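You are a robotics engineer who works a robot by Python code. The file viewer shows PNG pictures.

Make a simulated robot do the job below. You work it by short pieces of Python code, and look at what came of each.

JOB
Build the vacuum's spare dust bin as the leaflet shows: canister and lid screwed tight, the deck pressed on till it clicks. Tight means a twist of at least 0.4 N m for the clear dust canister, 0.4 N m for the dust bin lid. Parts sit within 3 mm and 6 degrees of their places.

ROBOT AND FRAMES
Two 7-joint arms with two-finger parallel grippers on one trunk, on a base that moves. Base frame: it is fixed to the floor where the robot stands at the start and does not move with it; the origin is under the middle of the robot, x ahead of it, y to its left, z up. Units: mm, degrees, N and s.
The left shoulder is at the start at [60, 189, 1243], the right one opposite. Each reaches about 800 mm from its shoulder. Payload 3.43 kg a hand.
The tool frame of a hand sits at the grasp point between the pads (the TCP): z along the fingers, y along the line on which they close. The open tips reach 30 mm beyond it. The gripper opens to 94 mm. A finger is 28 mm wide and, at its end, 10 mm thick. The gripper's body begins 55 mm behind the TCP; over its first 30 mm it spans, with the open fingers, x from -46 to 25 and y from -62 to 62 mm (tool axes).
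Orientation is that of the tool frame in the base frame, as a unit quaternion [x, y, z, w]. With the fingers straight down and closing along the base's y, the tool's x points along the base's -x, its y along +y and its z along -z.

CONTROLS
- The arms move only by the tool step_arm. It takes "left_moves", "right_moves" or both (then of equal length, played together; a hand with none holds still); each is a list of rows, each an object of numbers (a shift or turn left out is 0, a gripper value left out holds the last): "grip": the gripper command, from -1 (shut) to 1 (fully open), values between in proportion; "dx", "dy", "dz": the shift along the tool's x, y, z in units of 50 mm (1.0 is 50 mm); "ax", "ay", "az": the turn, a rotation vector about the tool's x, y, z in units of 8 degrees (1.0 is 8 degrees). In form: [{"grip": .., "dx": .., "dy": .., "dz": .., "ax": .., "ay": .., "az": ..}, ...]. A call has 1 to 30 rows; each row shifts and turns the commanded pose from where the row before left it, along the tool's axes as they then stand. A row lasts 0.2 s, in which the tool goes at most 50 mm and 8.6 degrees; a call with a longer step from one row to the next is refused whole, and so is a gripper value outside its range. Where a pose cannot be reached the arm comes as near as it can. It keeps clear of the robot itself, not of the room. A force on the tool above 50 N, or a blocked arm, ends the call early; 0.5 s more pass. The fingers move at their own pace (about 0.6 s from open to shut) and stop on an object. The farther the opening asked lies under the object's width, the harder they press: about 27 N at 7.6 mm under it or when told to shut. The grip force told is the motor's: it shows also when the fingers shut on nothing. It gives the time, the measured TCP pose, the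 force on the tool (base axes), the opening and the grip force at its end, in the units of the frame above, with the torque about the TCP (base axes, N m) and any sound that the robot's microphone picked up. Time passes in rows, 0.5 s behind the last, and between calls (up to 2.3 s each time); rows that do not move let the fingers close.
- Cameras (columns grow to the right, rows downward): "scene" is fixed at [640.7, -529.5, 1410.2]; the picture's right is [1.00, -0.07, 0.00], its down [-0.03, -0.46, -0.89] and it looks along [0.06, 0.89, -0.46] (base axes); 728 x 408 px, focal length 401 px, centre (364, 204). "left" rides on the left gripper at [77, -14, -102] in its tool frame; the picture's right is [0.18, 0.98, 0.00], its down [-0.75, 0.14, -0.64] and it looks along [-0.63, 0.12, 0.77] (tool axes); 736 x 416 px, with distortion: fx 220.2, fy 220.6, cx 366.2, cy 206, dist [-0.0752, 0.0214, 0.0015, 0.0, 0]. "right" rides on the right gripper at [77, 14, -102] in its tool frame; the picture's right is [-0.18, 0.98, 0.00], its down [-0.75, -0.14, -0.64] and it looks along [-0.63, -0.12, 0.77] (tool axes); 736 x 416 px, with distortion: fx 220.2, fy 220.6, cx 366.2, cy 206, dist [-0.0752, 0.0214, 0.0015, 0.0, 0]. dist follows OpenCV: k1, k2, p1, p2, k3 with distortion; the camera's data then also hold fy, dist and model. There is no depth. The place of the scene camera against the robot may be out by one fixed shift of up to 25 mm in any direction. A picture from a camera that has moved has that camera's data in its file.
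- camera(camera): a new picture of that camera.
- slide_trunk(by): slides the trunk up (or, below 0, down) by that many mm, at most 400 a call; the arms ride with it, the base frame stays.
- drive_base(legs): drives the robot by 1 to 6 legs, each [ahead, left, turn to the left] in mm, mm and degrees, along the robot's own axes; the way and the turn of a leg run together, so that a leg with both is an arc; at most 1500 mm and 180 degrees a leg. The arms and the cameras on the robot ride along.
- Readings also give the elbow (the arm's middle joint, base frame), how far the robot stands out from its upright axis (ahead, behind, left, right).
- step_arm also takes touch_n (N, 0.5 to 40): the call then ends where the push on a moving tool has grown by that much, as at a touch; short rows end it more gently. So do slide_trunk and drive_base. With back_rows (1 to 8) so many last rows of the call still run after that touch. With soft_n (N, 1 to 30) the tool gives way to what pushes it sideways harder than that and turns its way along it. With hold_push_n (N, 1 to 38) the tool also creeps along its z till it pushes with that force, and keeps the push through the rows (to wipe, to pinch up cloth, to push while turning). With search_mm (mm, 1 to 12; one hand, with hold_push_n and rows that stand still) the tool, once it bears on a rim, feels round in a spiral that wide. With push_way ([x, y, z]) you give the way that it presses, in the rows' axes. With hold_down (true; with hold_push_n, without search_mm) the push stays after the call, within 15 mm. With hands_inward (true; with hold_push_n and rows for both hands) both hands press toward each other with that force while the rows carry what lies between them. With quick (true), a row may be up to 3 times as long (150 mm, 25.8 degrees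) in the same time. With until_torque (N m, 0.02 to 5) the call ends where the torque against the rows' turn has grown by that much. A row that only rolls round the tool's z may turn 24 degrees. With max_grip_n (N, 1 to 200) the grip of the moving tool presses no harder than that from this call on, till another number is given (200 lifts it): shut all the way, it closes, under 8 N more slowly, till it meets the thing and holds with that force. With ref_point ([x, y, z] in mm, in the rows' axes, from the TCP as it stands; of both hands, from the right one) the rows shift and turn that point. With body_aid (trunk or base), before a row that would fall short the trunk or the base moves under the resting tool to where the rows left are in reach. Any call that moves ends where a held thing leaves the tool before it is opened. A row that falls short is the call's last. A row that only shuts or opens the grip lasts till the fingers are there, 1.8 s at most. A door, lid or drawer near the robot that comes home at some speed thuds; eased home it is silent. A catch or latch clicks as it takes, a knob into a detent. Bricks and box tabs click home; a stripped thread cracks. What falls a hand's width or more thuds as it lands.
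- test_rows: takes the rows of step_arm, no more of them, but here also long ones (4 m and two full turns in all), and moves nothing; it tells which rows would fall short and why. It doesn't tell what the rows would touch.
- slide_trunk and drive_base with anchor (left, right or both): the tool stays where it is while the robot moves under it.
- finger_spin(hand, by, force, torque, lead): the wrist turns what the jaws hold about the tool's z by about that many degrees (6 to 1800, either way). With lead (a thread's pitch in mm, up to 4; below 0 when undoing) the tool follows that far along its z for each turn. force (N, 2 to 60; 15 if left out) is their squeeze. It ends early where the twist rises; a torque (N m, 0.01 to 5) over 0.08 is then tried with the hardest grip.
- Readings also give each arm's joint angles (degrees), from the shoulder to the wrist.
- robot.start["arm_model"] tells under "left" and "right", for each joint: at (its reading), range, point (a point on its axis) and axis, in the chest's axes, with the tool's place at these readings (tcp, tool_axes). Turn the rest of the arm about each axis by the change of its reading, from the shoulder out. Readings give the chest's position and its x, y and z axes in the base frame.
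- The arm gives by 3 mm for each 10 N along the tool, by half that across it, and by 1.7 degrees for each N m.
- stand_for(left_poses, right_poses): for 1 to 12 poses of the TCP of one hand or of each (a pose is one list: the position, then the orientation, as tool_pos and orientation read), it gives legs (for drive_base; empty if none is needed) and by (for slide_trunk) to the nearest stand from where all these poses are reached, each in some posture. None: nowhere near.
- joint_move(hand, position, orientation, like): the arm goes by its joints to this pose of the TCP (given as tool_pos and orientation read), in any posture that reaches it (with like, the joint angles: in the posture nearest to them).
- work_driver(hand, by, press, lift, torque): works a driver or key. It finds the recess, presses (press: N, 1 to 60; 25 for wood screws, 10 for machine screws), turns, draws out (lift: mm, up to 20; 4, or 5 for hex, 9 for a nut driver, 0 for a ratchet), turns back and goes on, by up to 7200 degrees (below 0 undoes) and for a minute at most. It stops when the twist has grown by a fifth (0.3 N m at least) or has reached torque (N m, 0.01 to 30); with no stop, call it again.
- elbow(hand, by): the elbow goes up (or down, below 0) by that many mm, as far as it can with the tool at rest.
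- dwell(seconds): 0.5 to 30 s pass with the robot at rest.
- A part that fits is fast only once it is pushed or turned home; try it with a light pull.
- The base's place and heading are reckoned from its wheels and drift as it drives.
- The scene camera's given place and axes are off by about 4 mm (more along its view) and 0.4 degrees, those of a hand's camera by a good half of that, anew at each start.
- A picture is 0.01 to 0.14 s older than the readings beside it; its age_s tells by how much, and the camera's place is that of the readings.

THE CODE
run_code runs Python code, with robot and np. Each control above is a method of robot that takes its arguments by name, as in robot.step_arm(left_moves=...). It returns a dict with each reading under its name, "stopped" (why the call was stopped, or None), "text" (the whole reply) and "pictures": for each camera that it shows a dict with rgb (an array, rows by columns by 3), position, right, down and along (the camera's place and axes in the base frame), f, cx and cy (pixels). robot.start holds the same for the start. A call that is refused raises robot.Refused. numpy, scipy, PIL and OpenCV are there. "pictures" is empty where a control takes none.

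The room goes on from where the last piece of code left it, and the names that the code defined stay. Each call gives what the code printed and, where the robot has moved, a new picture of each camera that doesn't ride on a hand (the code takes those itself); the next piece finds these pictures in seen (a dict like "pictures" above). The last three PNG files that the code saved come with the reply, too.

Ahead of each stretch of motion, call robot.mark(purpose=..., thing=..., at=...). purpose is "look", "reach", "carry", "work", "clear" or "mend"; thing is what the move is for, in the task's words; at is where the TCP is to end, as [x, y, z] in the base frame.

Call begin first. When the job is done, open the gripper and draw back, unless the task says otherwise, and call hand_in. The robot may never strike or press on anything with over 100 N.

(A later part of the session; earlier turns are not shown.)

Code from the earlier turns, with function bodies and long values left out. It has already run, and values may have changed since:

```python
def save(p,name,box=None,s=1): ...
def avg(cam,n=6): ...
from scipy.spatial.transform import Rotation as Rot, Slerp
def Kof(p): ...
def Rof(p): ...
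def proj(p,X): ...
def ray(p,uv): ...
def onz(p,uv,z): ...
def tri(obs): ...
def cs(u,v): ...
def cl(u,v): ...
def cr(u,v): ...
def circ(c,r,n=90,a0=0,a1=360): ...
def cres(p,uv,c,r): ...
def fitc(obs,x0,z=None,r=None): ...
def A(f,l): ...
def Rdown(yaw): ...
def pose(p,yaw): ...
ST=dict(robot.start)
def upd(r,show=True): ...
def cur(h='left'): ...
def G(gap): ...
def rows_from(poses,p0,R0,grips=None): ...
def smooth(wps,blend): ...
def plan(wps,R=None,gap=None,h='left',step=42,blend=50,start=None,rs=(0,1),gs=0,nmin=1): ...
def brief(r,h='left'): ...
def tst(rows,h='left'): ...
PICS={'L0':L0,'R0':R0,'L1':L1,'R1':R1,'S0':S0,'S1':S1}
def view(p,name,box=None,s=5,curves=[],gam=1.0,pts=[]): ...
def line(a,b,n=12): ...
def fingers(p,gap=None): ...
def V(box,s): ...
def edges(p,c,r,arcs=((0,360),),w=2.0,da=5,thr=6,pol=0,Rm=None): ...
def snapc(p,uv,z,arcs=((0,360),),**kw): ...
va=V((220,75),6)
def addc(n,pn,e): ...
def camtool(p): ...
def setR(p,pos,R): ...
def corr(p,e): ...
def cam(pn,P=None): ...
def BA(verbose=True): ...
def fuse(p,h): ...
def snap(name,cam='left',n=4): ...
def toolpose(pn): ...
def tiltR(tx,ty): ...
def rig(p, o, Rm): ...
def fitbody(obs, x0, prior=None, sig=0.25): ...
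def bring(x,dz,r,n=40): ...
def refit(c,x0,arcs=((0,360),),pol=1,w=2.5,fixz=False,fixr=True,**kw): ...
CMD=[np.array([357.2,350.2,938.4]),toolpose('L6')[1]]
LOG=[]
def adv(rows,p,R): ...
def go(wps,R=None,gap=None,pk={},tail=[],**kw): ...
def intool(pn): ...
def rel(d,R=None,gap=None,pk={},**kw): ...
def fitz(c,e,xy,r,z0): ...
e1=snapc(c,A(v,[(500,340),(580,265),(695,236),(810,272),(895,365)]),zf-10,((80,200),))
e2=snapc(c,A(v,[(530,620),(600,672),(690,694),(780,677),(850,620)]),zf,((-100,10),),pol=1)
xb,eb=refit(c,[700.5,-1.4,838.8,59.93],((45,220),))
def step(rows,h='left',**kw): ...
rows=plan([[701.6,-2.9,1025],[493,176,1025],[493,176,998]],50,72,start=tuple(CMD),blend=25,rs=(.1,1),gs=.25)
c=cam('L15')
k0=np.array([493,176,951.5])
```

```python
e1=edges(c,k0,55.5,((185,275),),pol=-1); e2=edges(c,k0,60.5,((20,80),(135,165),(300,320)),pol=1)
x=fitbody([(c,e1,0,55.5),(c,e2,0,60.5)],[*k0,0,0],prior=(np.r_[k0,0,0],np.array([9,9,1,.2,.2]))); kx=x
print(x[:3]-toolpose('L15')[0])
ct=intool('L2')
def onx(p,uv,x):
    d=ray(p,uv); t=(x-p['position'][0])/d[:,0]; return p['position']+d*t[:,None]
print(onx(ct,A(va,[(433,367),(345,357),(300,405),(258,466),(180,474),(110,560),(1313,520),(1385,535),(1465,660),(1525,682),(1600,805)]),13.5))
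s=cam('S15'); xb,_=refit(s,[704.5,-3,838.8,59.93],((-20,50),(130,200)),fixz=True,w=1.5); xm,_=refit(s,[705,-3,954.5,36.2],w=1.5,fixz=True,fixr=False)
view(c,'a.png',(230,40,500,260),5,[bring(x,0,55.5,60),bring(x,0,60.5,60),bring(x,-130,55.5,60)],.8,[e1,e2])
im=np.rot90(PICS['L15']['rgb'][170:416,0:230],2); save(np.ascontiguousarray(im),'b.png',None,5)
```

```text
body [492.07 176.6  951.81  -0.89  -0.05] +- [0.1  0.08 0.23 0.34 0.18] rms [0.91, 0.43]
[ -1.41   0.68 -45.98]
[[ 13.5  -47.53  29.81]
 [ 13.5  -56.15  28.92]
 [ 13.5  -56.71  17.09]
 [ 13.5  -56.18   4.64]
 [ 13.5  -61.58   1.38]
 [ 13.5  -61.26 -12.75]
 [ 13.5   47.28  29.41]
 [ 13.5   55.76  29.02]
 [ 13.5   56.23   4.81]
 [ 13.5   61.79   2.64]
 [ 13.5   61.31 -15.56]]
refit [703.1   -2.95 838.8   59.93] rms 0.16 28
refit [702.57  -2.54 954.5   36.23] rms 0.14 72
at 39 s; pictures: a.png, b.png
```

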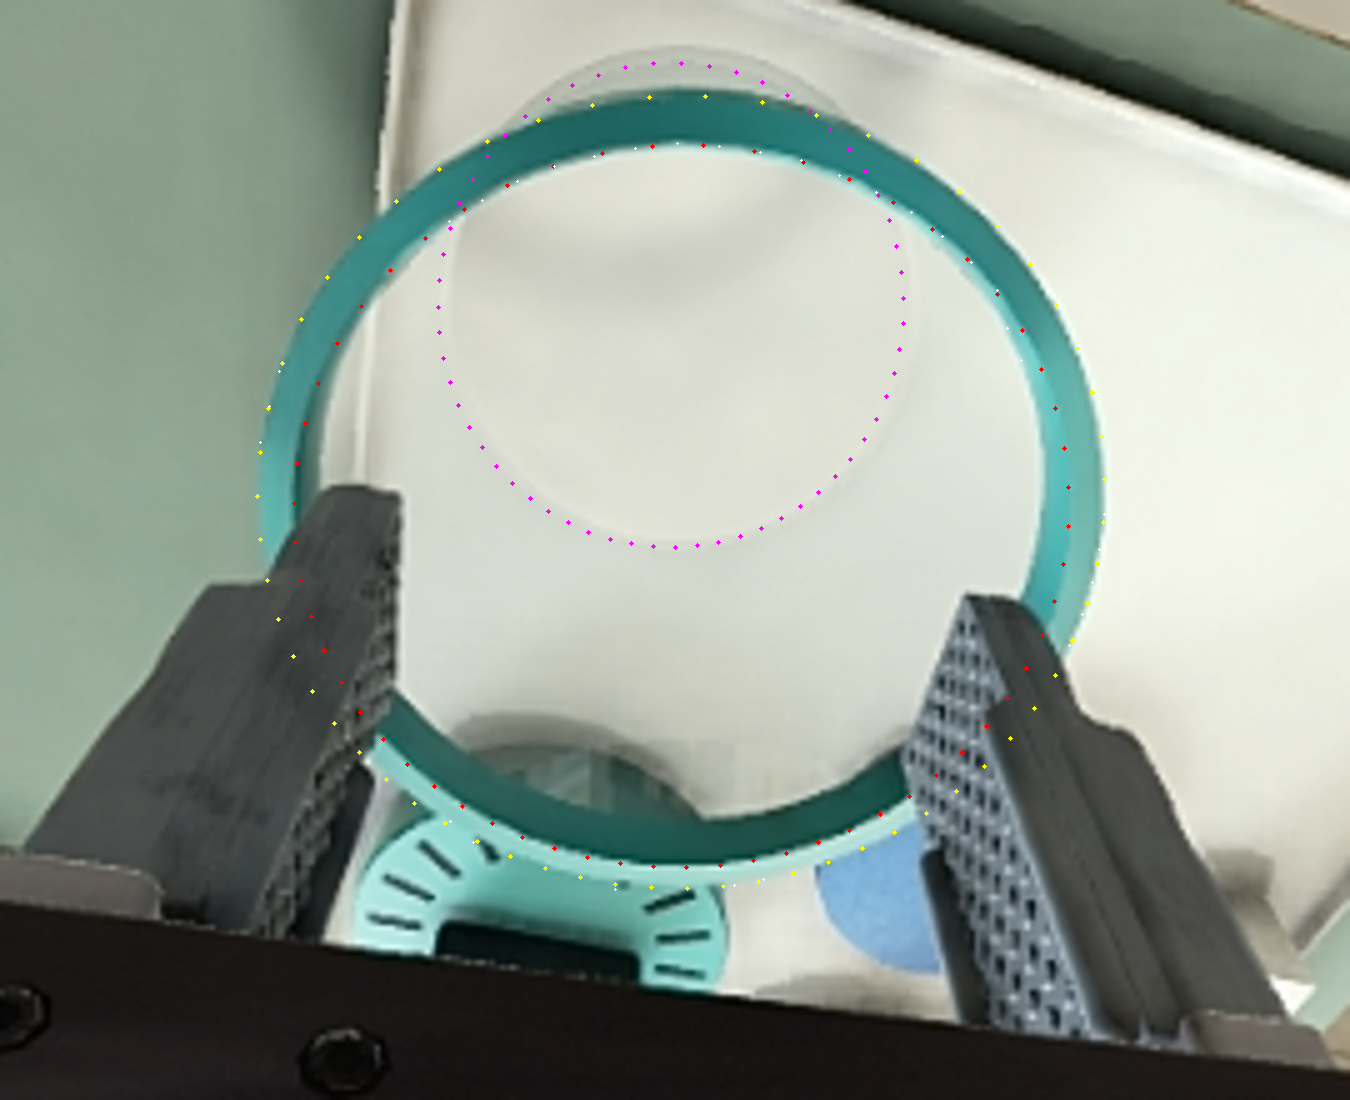

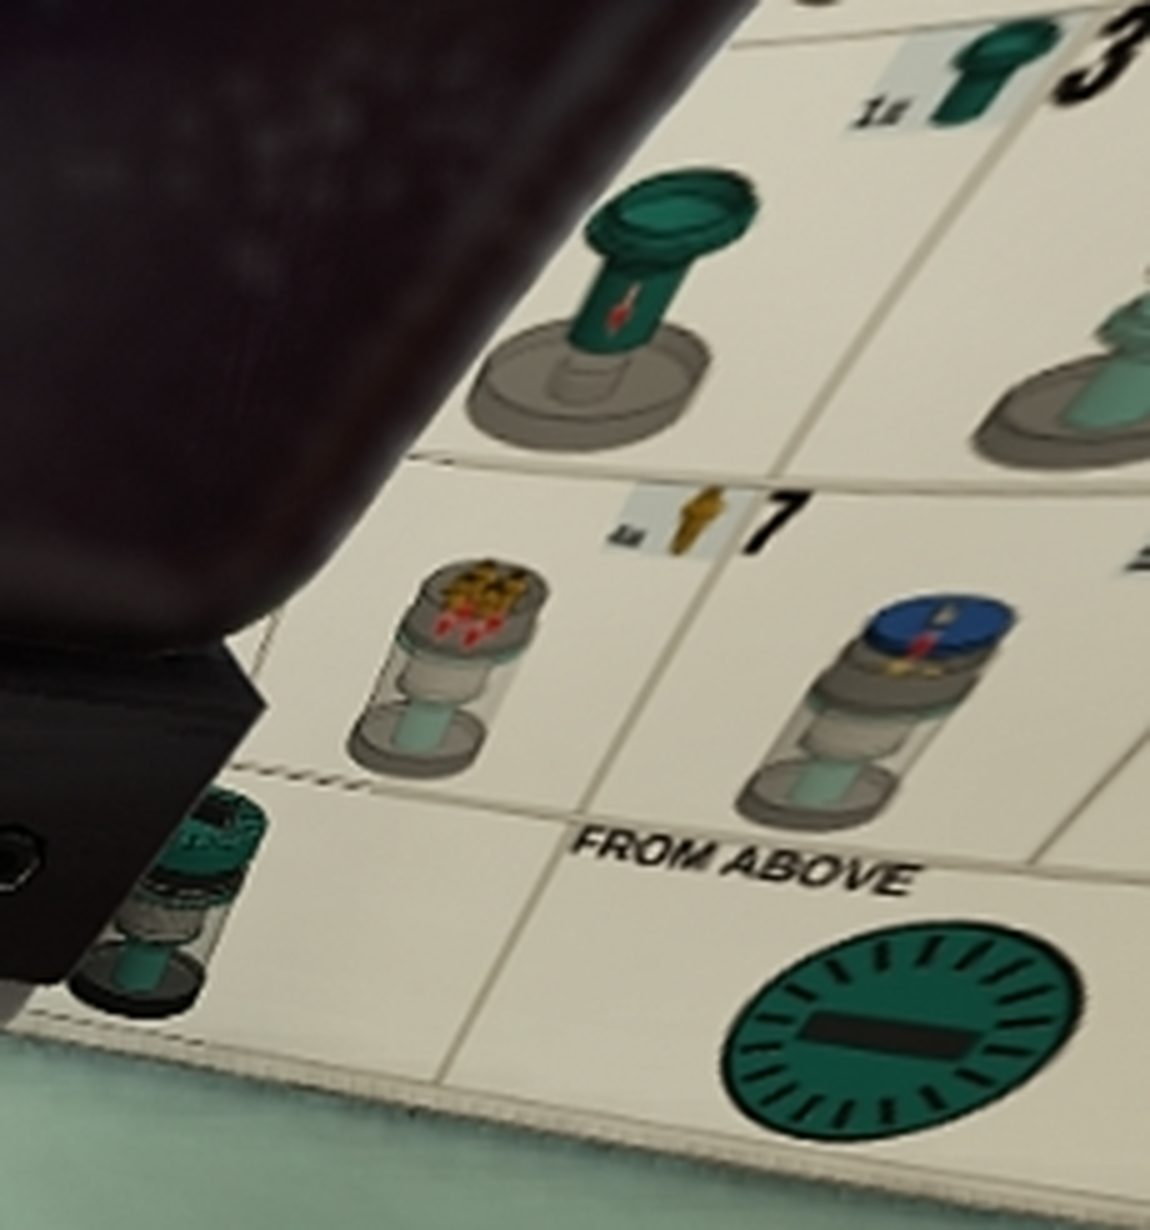

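```python
r=rel([[-1,.7,-12],[-1,.7,-39.5]],pk=dict(step=14),touch_n=4)
snap('L16'); c=cam('L16'); tp=toolpose('L16')[0]
view(c,'a.png',(200,60,540,290),4,[circ(kx,55.5,60),circ(kx,60.5,60)],.8)
```

```text
t 41.2 pos [495.  178.3 958.6] yaw 49.69 lean(xy) -0.10 -0.05 F [-0.5, 0.2, -0.7] M [-0.01, 0.01, 0.01] gap 71.7 gf 0.1 q [32.4, 14.0, 50.5, 112.7, -0.2, 2.6, 17.4] chest [227.8, -142.1, 1243.5] STOP None
   >> left joints allow a turn about the tool's z of: [350.0, -310.0]
   meas-cmd [3.  1.6 0.1] [-0.05  0.1  -0.31]
L16 fused [494.32 178.02 958.48] diff [-1.36 -0.56 -0.25]
at 41 s; pictures: scene, a.png
```

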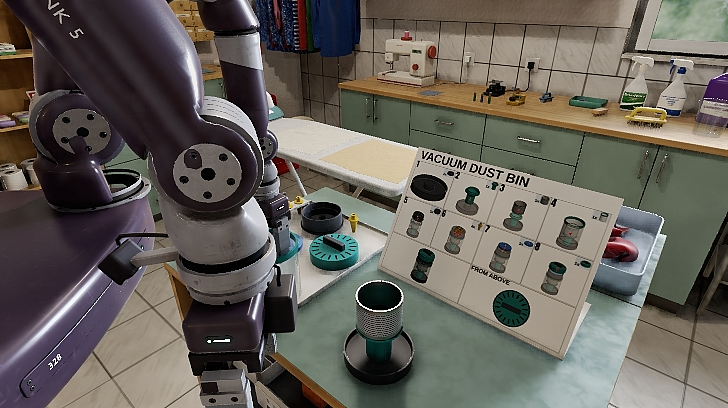

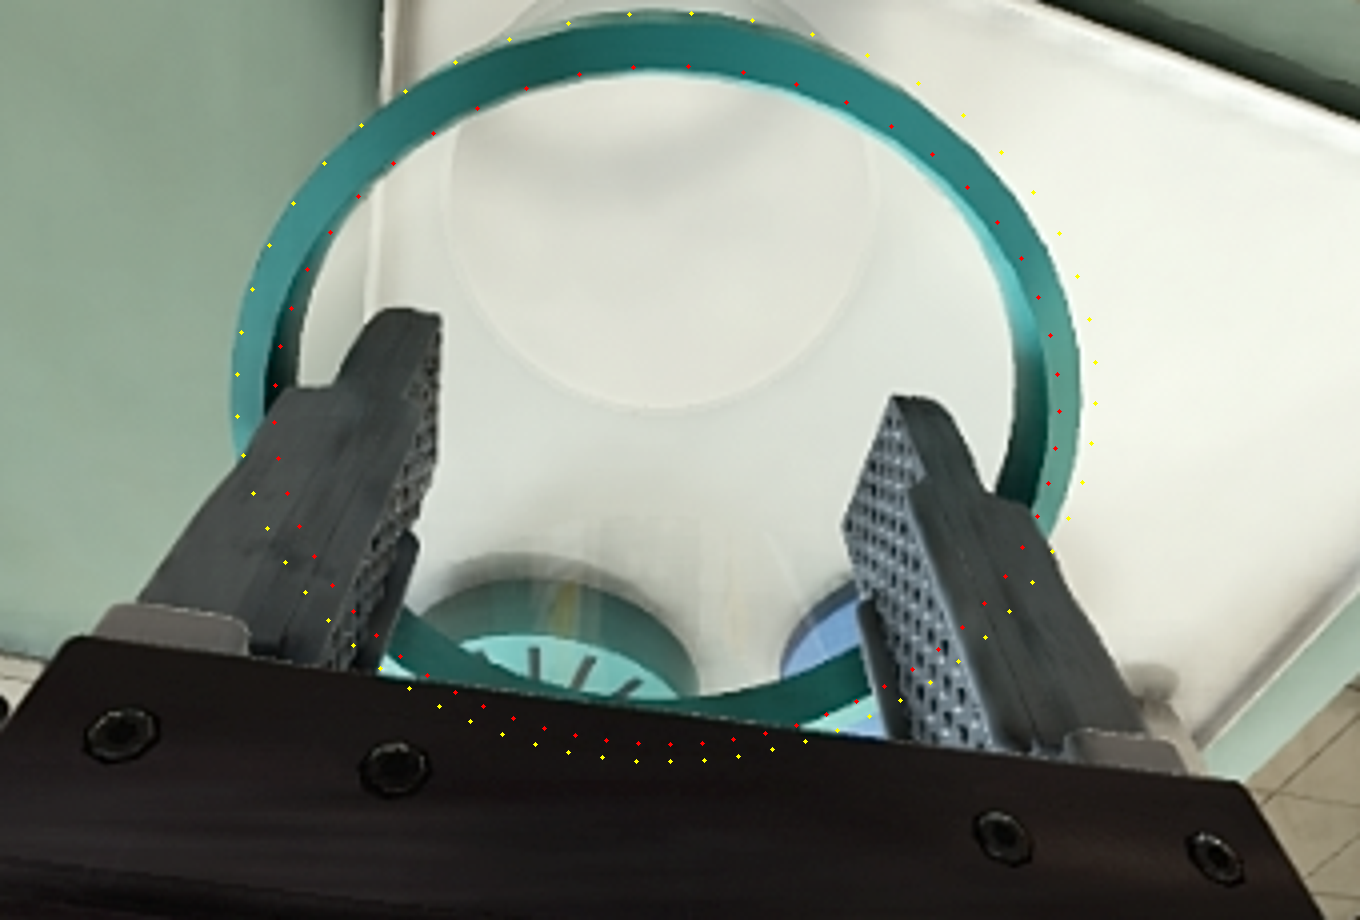

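```python
r=step([dict(dx=1.8/50,dy=-1/50,grip=G(82)),dict(grip=1),dict()])
snap('L17'); ct=intool('L17')
view(ct,'a.png',(200,60,540,290),4,[circ([0,0,6.5],55.5,60),circ([0,0,6.5],60.5,60),circ([0,0,136.5],55.5,60)],.8)
```

```text
t 46.7 pos [491.4 175.5 960.2] yaw 49.69 lean(xy) -0.06 -0.15 F [-0.5, 0.4, -1.0] M [0.0, -0.02, 0.01] gap 88.2 gf 0.0 q [32.1, 13.8, 50.6, 113.2, 0.6, 2.4, 16.8] chest [227.8, -142.2, 1243.5] STOP None
   >> left_mean force: [-0.47, 0.08, 0.09]
   >> right_mean force: [-0.22, -0.04, 0.18]
   >> left joints allow a turn about the tool's z of: [350.0, -310.0]
   meas-cmd [-0.21  0.82  1.7 ] [-0.15  0.06 -0.31]
L17 fused [492.36 175.52 959.64] diff [ 1.92  0.04 -1.12]
at 47 s; pictures: scene, a.png
```

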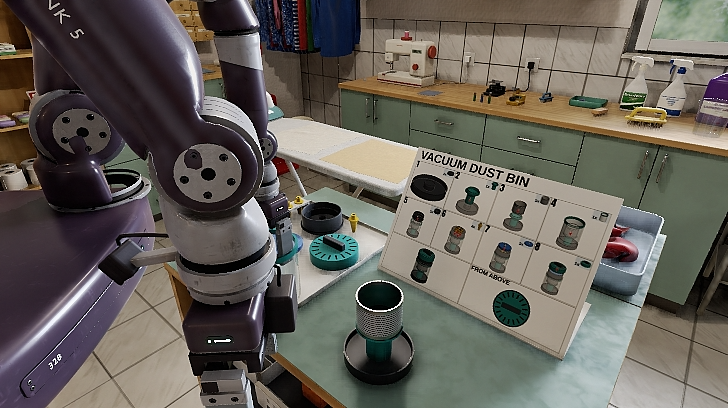

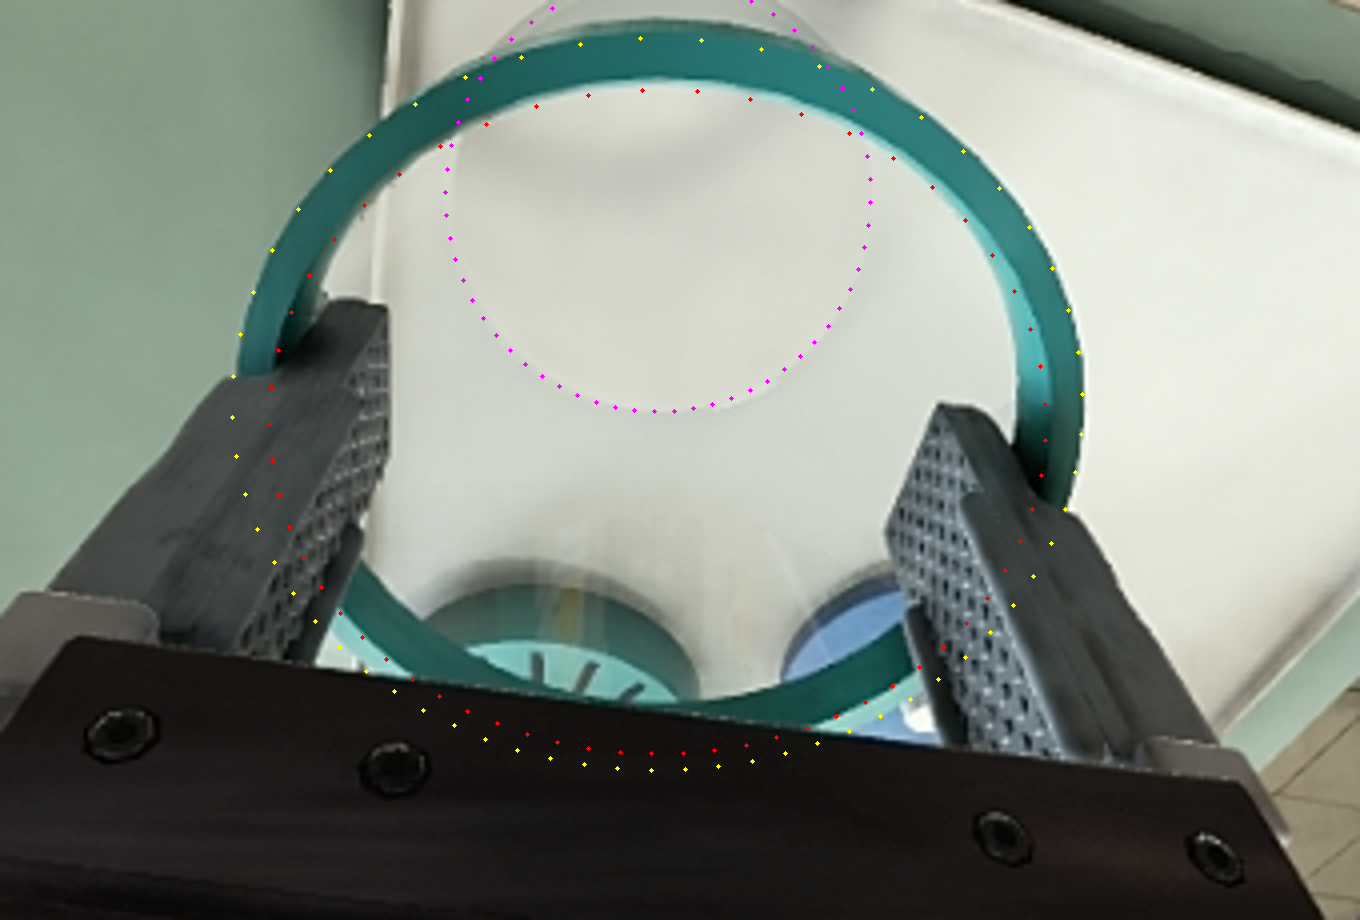

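```python
robot.mark(purpose='carry',thing='clear dust canister',at=[701,-1,968])
r=rel([0,0,30],pk=dict(step=20),tail=[{},{},{}])
snap('L18'); ct=intool('L18')
view(ct,'a.png',(200,60,540,290),4,[circ([0,0,8],55.5,60),circ([0,0,8],60.5,60),circ([0,0,138],55.5,60)],.8)
```

```text
t 48.8 pos [489.7 177.5 989.2] yaw 49.69 lean(xy) -0.06 -0.15 F [0.5, -0.4, -1.5] M [-0.02, 0.0, 0.02] gap 88.2 gf 0.1 q [32.5, 8.6, 47.5, 116.9, -0.1, 7.0, 17.2] chest [227.7, -142.2, 1243.5] STOP None
   >> left_mean force: [-0.22, -0.14, -1.06]
   >> right_mean force: [-0.21, -0.29, -0.27]
   >> left joints allow a turn about the tool's z of: [350.0, -150.0]
   meas-cmd [-1.91  2.82  0.7 ] [-0.15  0.06 -0.31]
L18 fused [490.62 177.3  989.3 ] diff [ 1.84 -0.39  0.19]
at 50 s; pictures: scene, a.png
```

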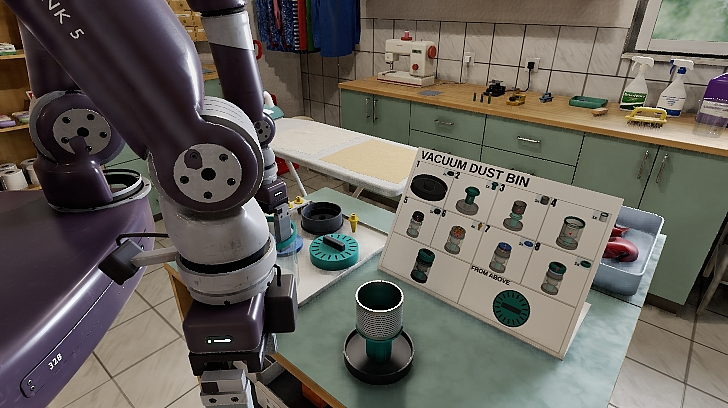

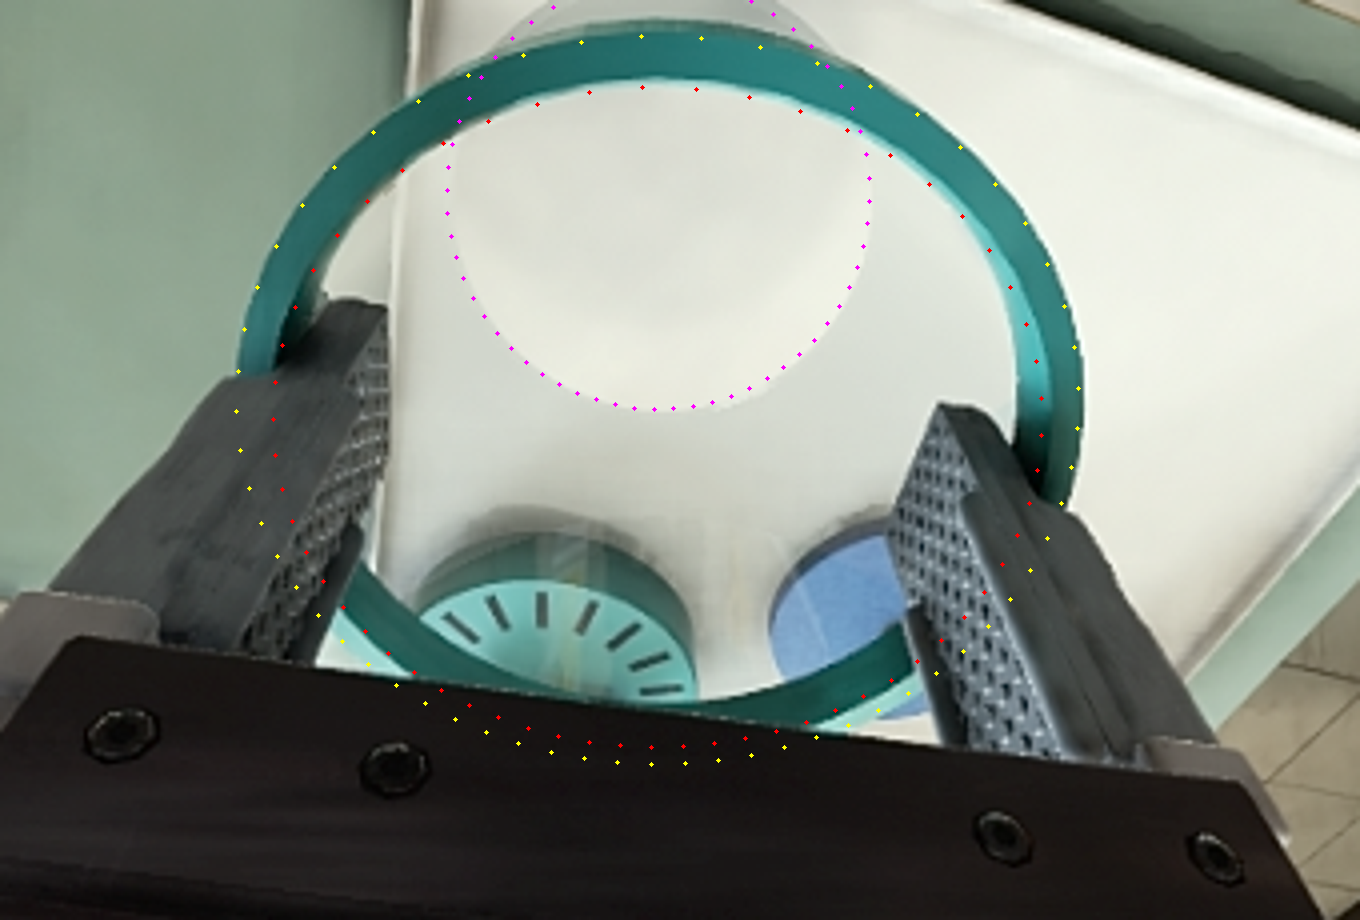

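```python
p=CMD[0]
rows=plan([[p[0]+10,p[1]-8,1122],[701,-2.5,1122],[701,-2.5,1106]],152,start=tuple(CMD),blend=90,step=35); tst(rows)
step(rows)
snap('L19'); snap('S19','scene'); c=cam('L19')
view(c,'a.png',(200,30,540,290),4,[circ([701,-1.3,839],59.93,60),circ([701,-1.3,955],36.4,60)],.8)
```

```text
15 every row is in reach
t 55.1 pos [ 701.9   -3.5 1107.2] yaw 151.87 lean(xy) -0.28 0.31 F [-0.4, -0.4, -1.6] M [0.0, -0.01, 0.04] gap 87.5 gf 0.0 q [-7.1, 22.6, 23.1, 88.5, -0.3, 46.1, 159.0] chest [226.8, -143.0, 1242.0] STOP None
   >> left joints allow a turn about the tool's z of: [330.0, -10.0]
   meas-cmd [ 0.9 -1.   1.2] [ 0.31  0.28 -0.13]
L19 fused [ 701.79   -3.28 1106.53] diff [-0.21  0.44 -1.34]
at 56 s; pictures: scene, a.png
```

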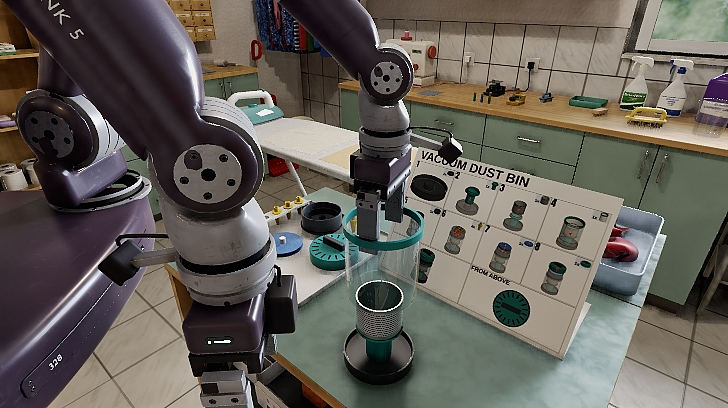

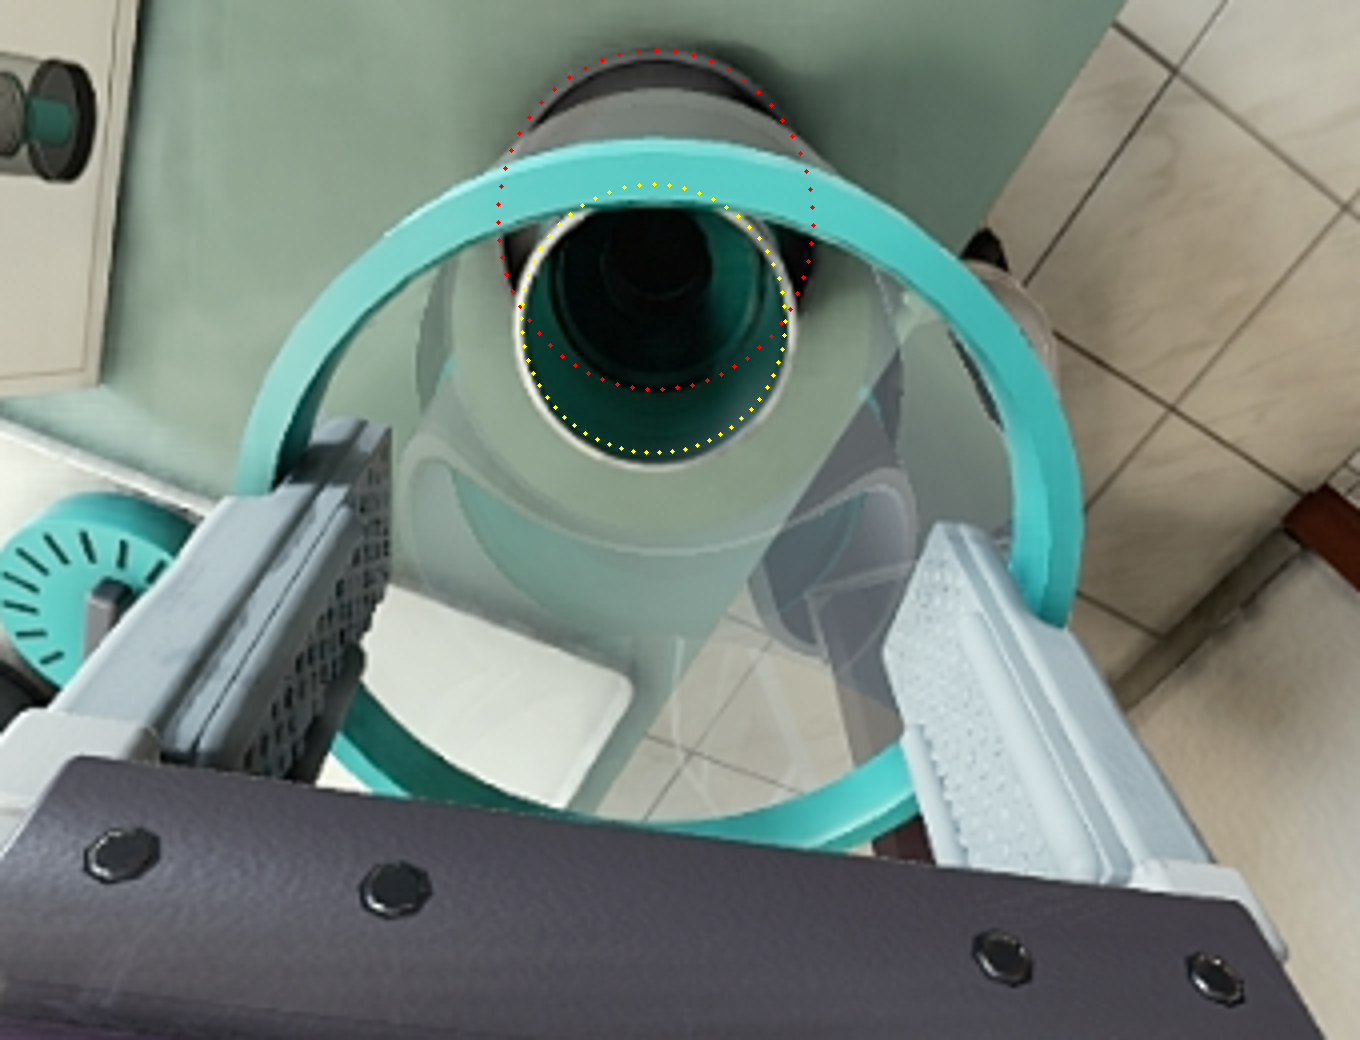

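```python
def canfit(pn,x0=(0,0,-7.5,0,0)):
    # frame: tool turned so that z is up (x = -tool x)
    ct=rig(intool(pn),np.zeros(3),Rot.from_quat([0,1,0,0]).as_matrix()); x=np.array(x0,float)
    for it in range(3):
        Rm=tiltR(*x[3:5]); P=lambda dz:x[:3]+Rm@[0,0,dz]
        e1=edges(ct,P(0),60.3,((115,150),(210,245)),w=3 if it==0 else 1.5,Rm=Rm,da=3)
        e2=edges(ct,P(-130),55.5,((-100,100),),w=2.5 if it==0 else 1.5,Rm=Rm,thr=1.5)
        e3=edges(ct,P(0),60.3,((150,210),),w=3 if it==0 else 1.5,Rm=Rm,da=3)
        x=fitbody([(ct,np.vstack([e1,e3]),0,60.3),(ct,e2,-130,55.5)],x)
    return ct,x,[e1,e2,e3]
for pn in('L18','L19'):
    ct,x,es=canfit(pn,(-1.5,0,-7,0,0)); print(pn,'bottom',bring(x,-130,0)[0])
view(ct,'a.png',(200,30,540,290),4,[bring(x,0,60.3,60),bring(x,-130,55.5,60),bring(x,-130,58,60)],.8,es)
view(cam('S19'),'b.png',(330,195,435,392),7,[],0.9)
```

```text
body [-1.16  0.19 -8.48 -0.62 -0.45] +- [0.08 0.1  0.39 0.11 0.06] rms [0.93, 0.59]
body [-0.91  0.14 -7.65 -0.34 -0.44] +- [0.06 0.08 0.32 0.1  0.06] rms [0.72, 0.2]
body [-0.83  0.05 -7.16 -0.19 -0.47] +- [0.05 0.07 0.27 0.08 0.07] rms [0.31, 0.25]
L18 bottom [  -0.39    1.13 -137.15]
body [-1.42 -0.15 -8.57 -1.03 -0.49] +- [0.07 0.1  0.35 0.11 0.08] rms [0.88, 0.88]
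body [-1.43 -0.19 -8.65 -0.98 -0.71] +- [0.06 0.1  0.35 0.1  0.1 ] rms [0.68, 0.58]
body [-1.43 -0.19 -8.61 -0.96 -0.73] +- [0.06 0.1  0.35 0.1  0.09] rms [0.68, 0.56]
L19 bottom [   0.76    1.48 -138.59]
at 56 s; pictures: a.png, b.png
```

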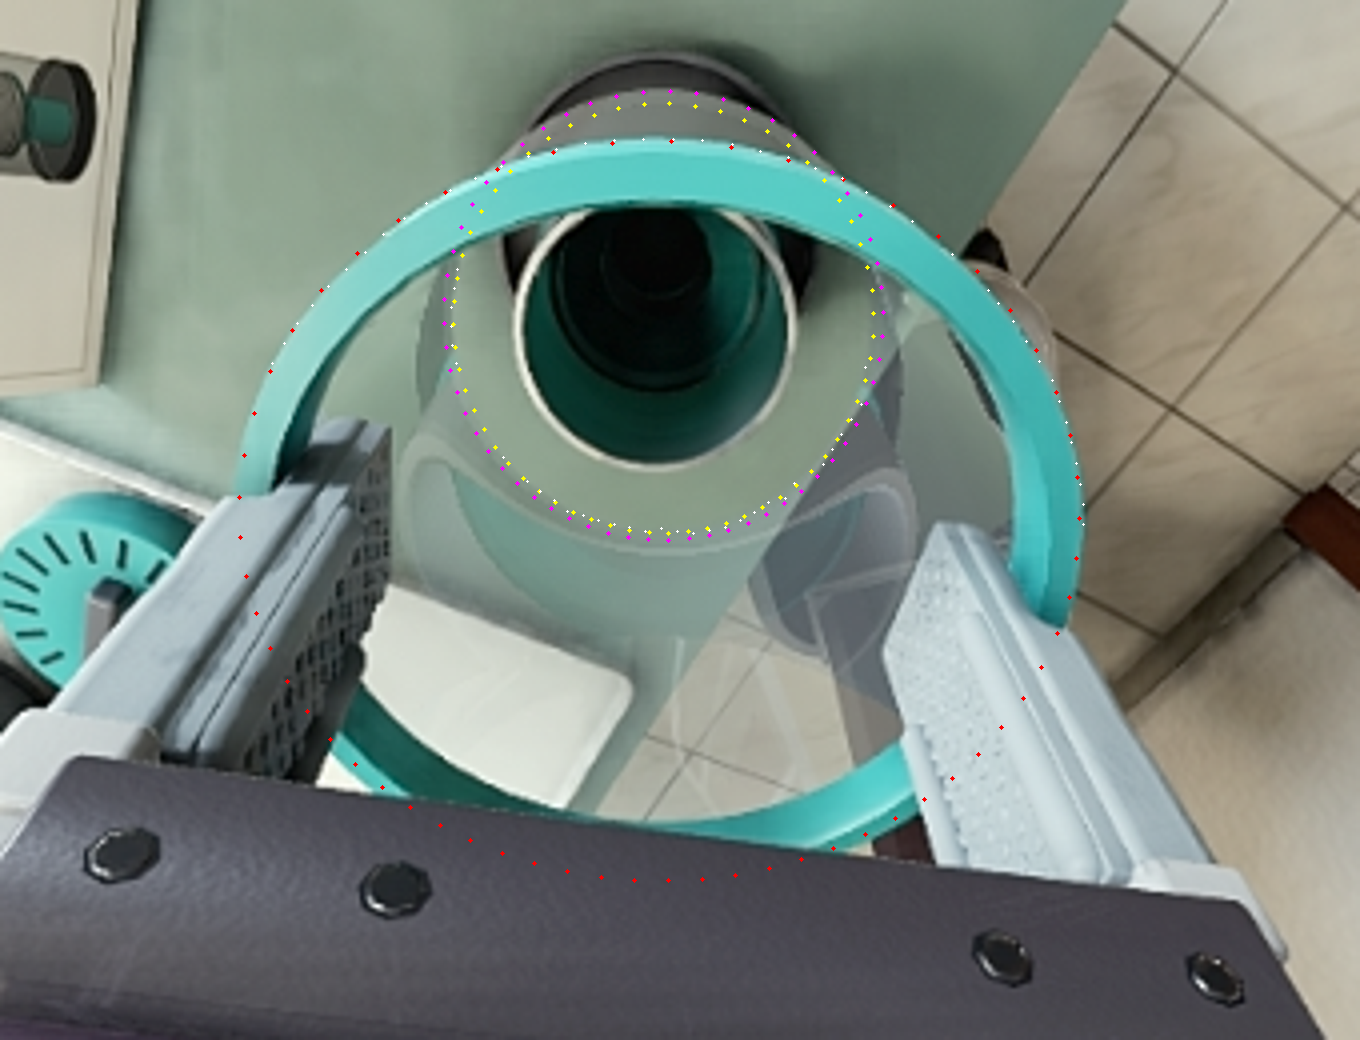

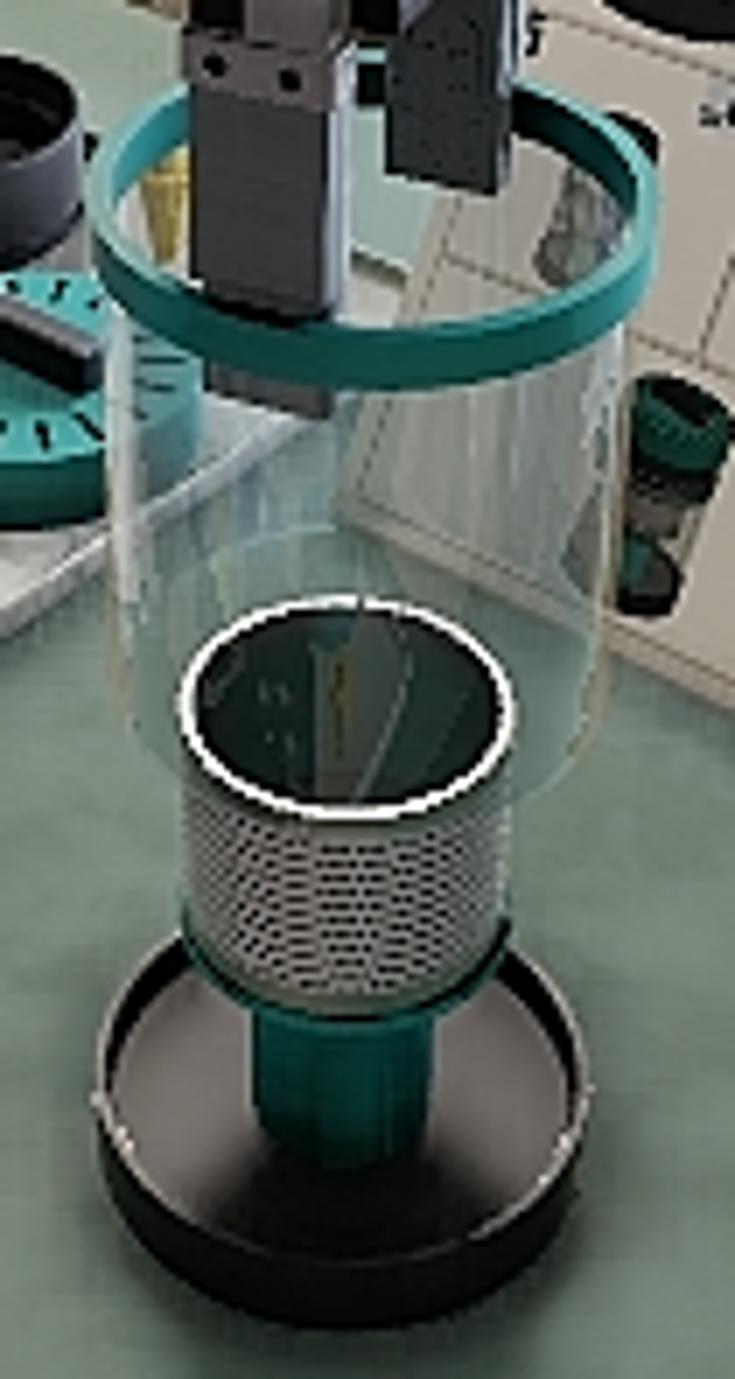

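```python
xm,e=refit(c,[700,-1.3,955,36.3],((20,290),)); print(xm[:3]-toolpose('L19')[0])
r=rel([-1.5,1.5,-116],gap=94,pk=dict(step=32))
snap('L20'); snap('S20','scene'); snap('R20','right'); c=cam('L20')
xm,e=refit(c,[700,-1.3,955,36.3],((0,360),)); print(xm[:3]-toolpose('L20')[0])
view(c,'a.png',(200,30,540,290),4,[circ([700,-1.3,839],59.93,60),circ(xm,36.3,60)],.8)
view(cam('S20'),'b.png',(330,255,430,392),9,[],0.7)
view(cam('R20'),'c.png',(475,105,635,235),8,[],0.6)
```

```text
refit [699.26  -1.14 959.14  36.3 ] rms 0.17 54
[  -2.53    2.14 -147.39]
t 60.0 pos [698.   -0.4 988.4] yaw 151.76 lean(xy) -0.08 0.14 F [1.5, -0.8, -1.6] M [0.01, 0.01, 0.0] gap 87.5 gf 0.1 q [-6.8, 34.4, 30.0, 85.4, -0.5, 30.4, 158.8] chest [227.2, -143.2, 1242.0] STOP None
   >> left joints allow a turn about the tool's z of: [330.0, -10.0]
   meas-cmd [-1.5  0.6 -1.6] [ 0.14  0.08 -0.24]
L20 fused [698.47  -1.17 988.56] diff [ 0.94 -1.55  0.32]
R20 fused [ 556.42 -263.5  1098.16] diff [-0.17  0.99  1.51]
refit [699.46  -0.57 957.13  36.3 ] rms 0.33 72
[  0.99   0.6  -31.44]
at 62 s; pictures: scene, a.png, b.png, c.png
```

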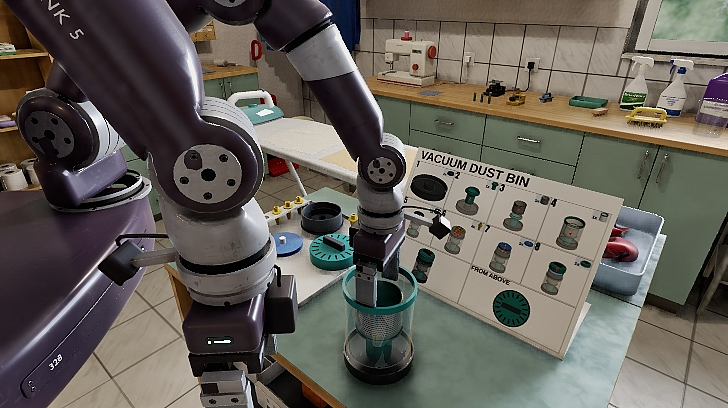

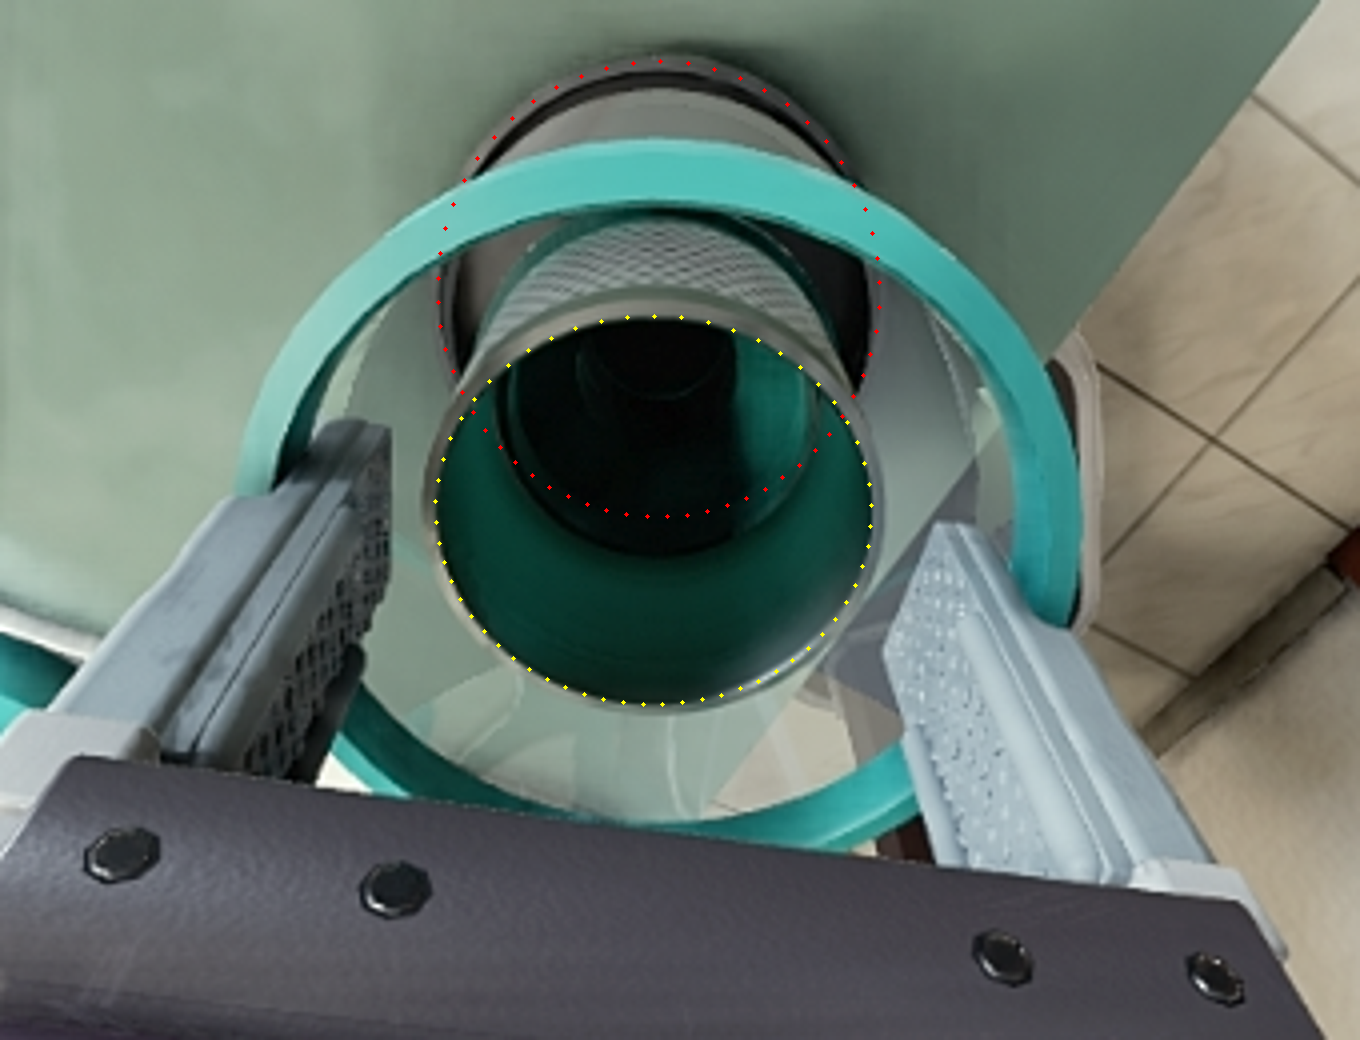

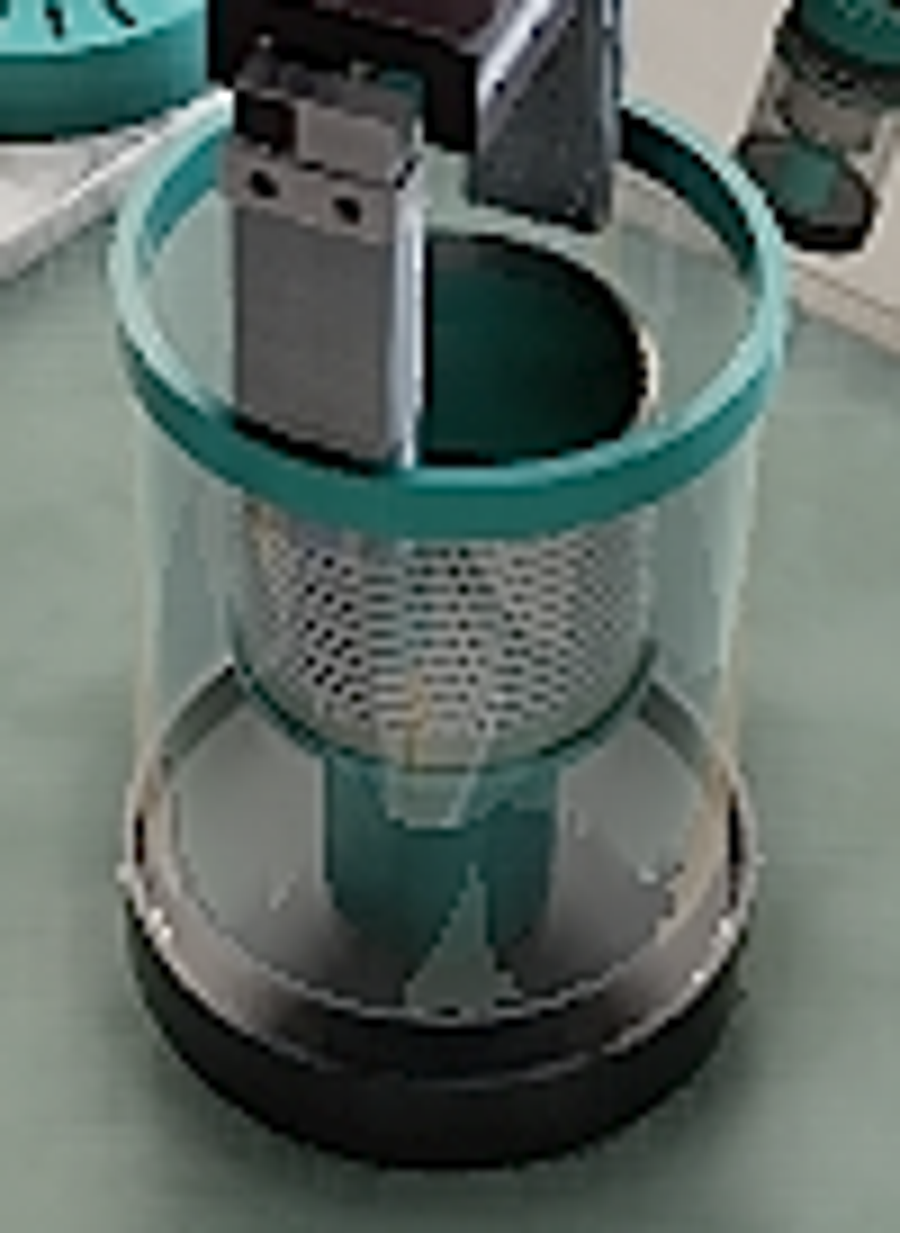

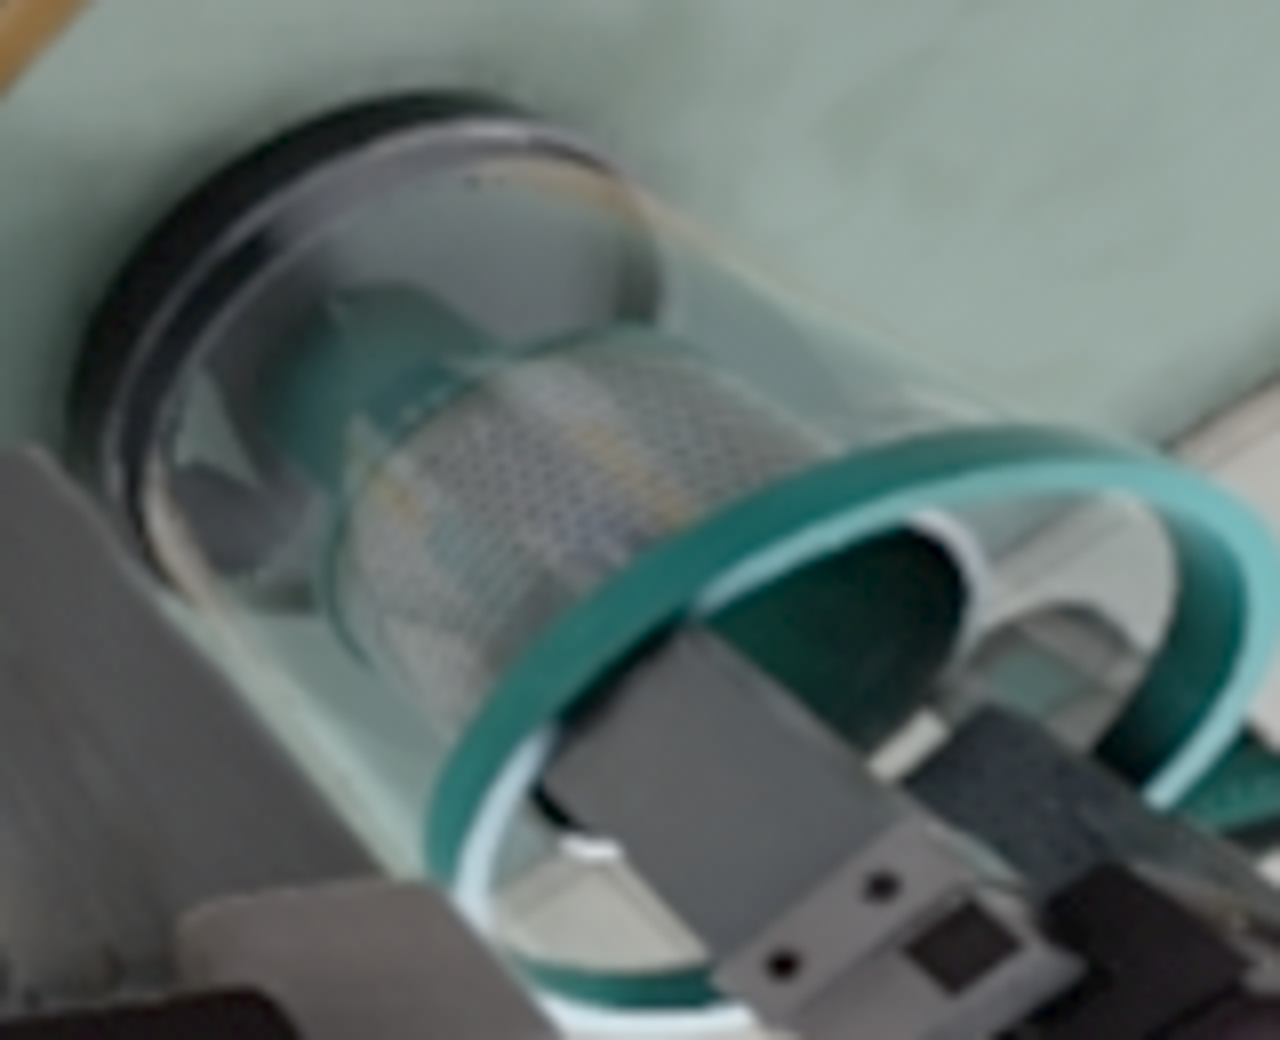

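```python
tp=toolpose('L20')[0]; zb=tp[2]-137.2
v=V((200,30),4)
e=edges(c,[698,0,839],59.93,((-70,15),),pol=1,w=2.5,da=3); print('L base',fitc([(c,e)],[699,0,839,60],z=839.2,r=59.93))
e=edges(c,[698,-2,zb],58,((-65,10),),pol=-1,w=2.5,da=3); print('L can',fitc([(c,e)],[699,0,839,60],z=zb,r=58))
s=cam('S20'); v=V((330,255),9)
e=A(v,[(137,770),(150,850),(200,935),(300,1000),(440,1023),(580,995),(680,925),(725,840),(735,770)]); print('S can',fitc([(s,e)],[702,-3,850,58],z=zb-.5),'base',xb)
r_=cam('R20'); v=V((475,105),8)
e=A(v,[(143,500),(180,385),(260,275),(380,188),(500,152),(590,165)]); print('R can',fitc([(r_,e)],[702,-3,850,58],z=zb-.5,r=58))
e=A(v,[(103,470),(135,365),(230,240),(360,145),(480,115),(560,128)]); print('R base',fitc([(r_,e)],[702,-3,850,58],z=838.8,r=63.8))
```

```text
L base (array([698.33,  -0.71, 839.2 ,  59.93]), np.float64(0.14287757217397232))
L can (array([697.21,  -1.24, 851.36,  58.  ]), np.float64(0.156104239253762))
S can (array([701.7 ,  -2.9 , 850.86,  58.42]), np.float64(0.364017787916904)) base [703.1   -2.95 838.8   59.93]
R can (array([701.71,  -0.93, 850.86,  58.  ]), np.float64(0.5063922453321823))
R base (array([704.29,   0.64, 838.8 ,  63.8 ]), np.float64(0.5062703968811074))
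at 62 s; pictures: none, as the robot has not moved
```

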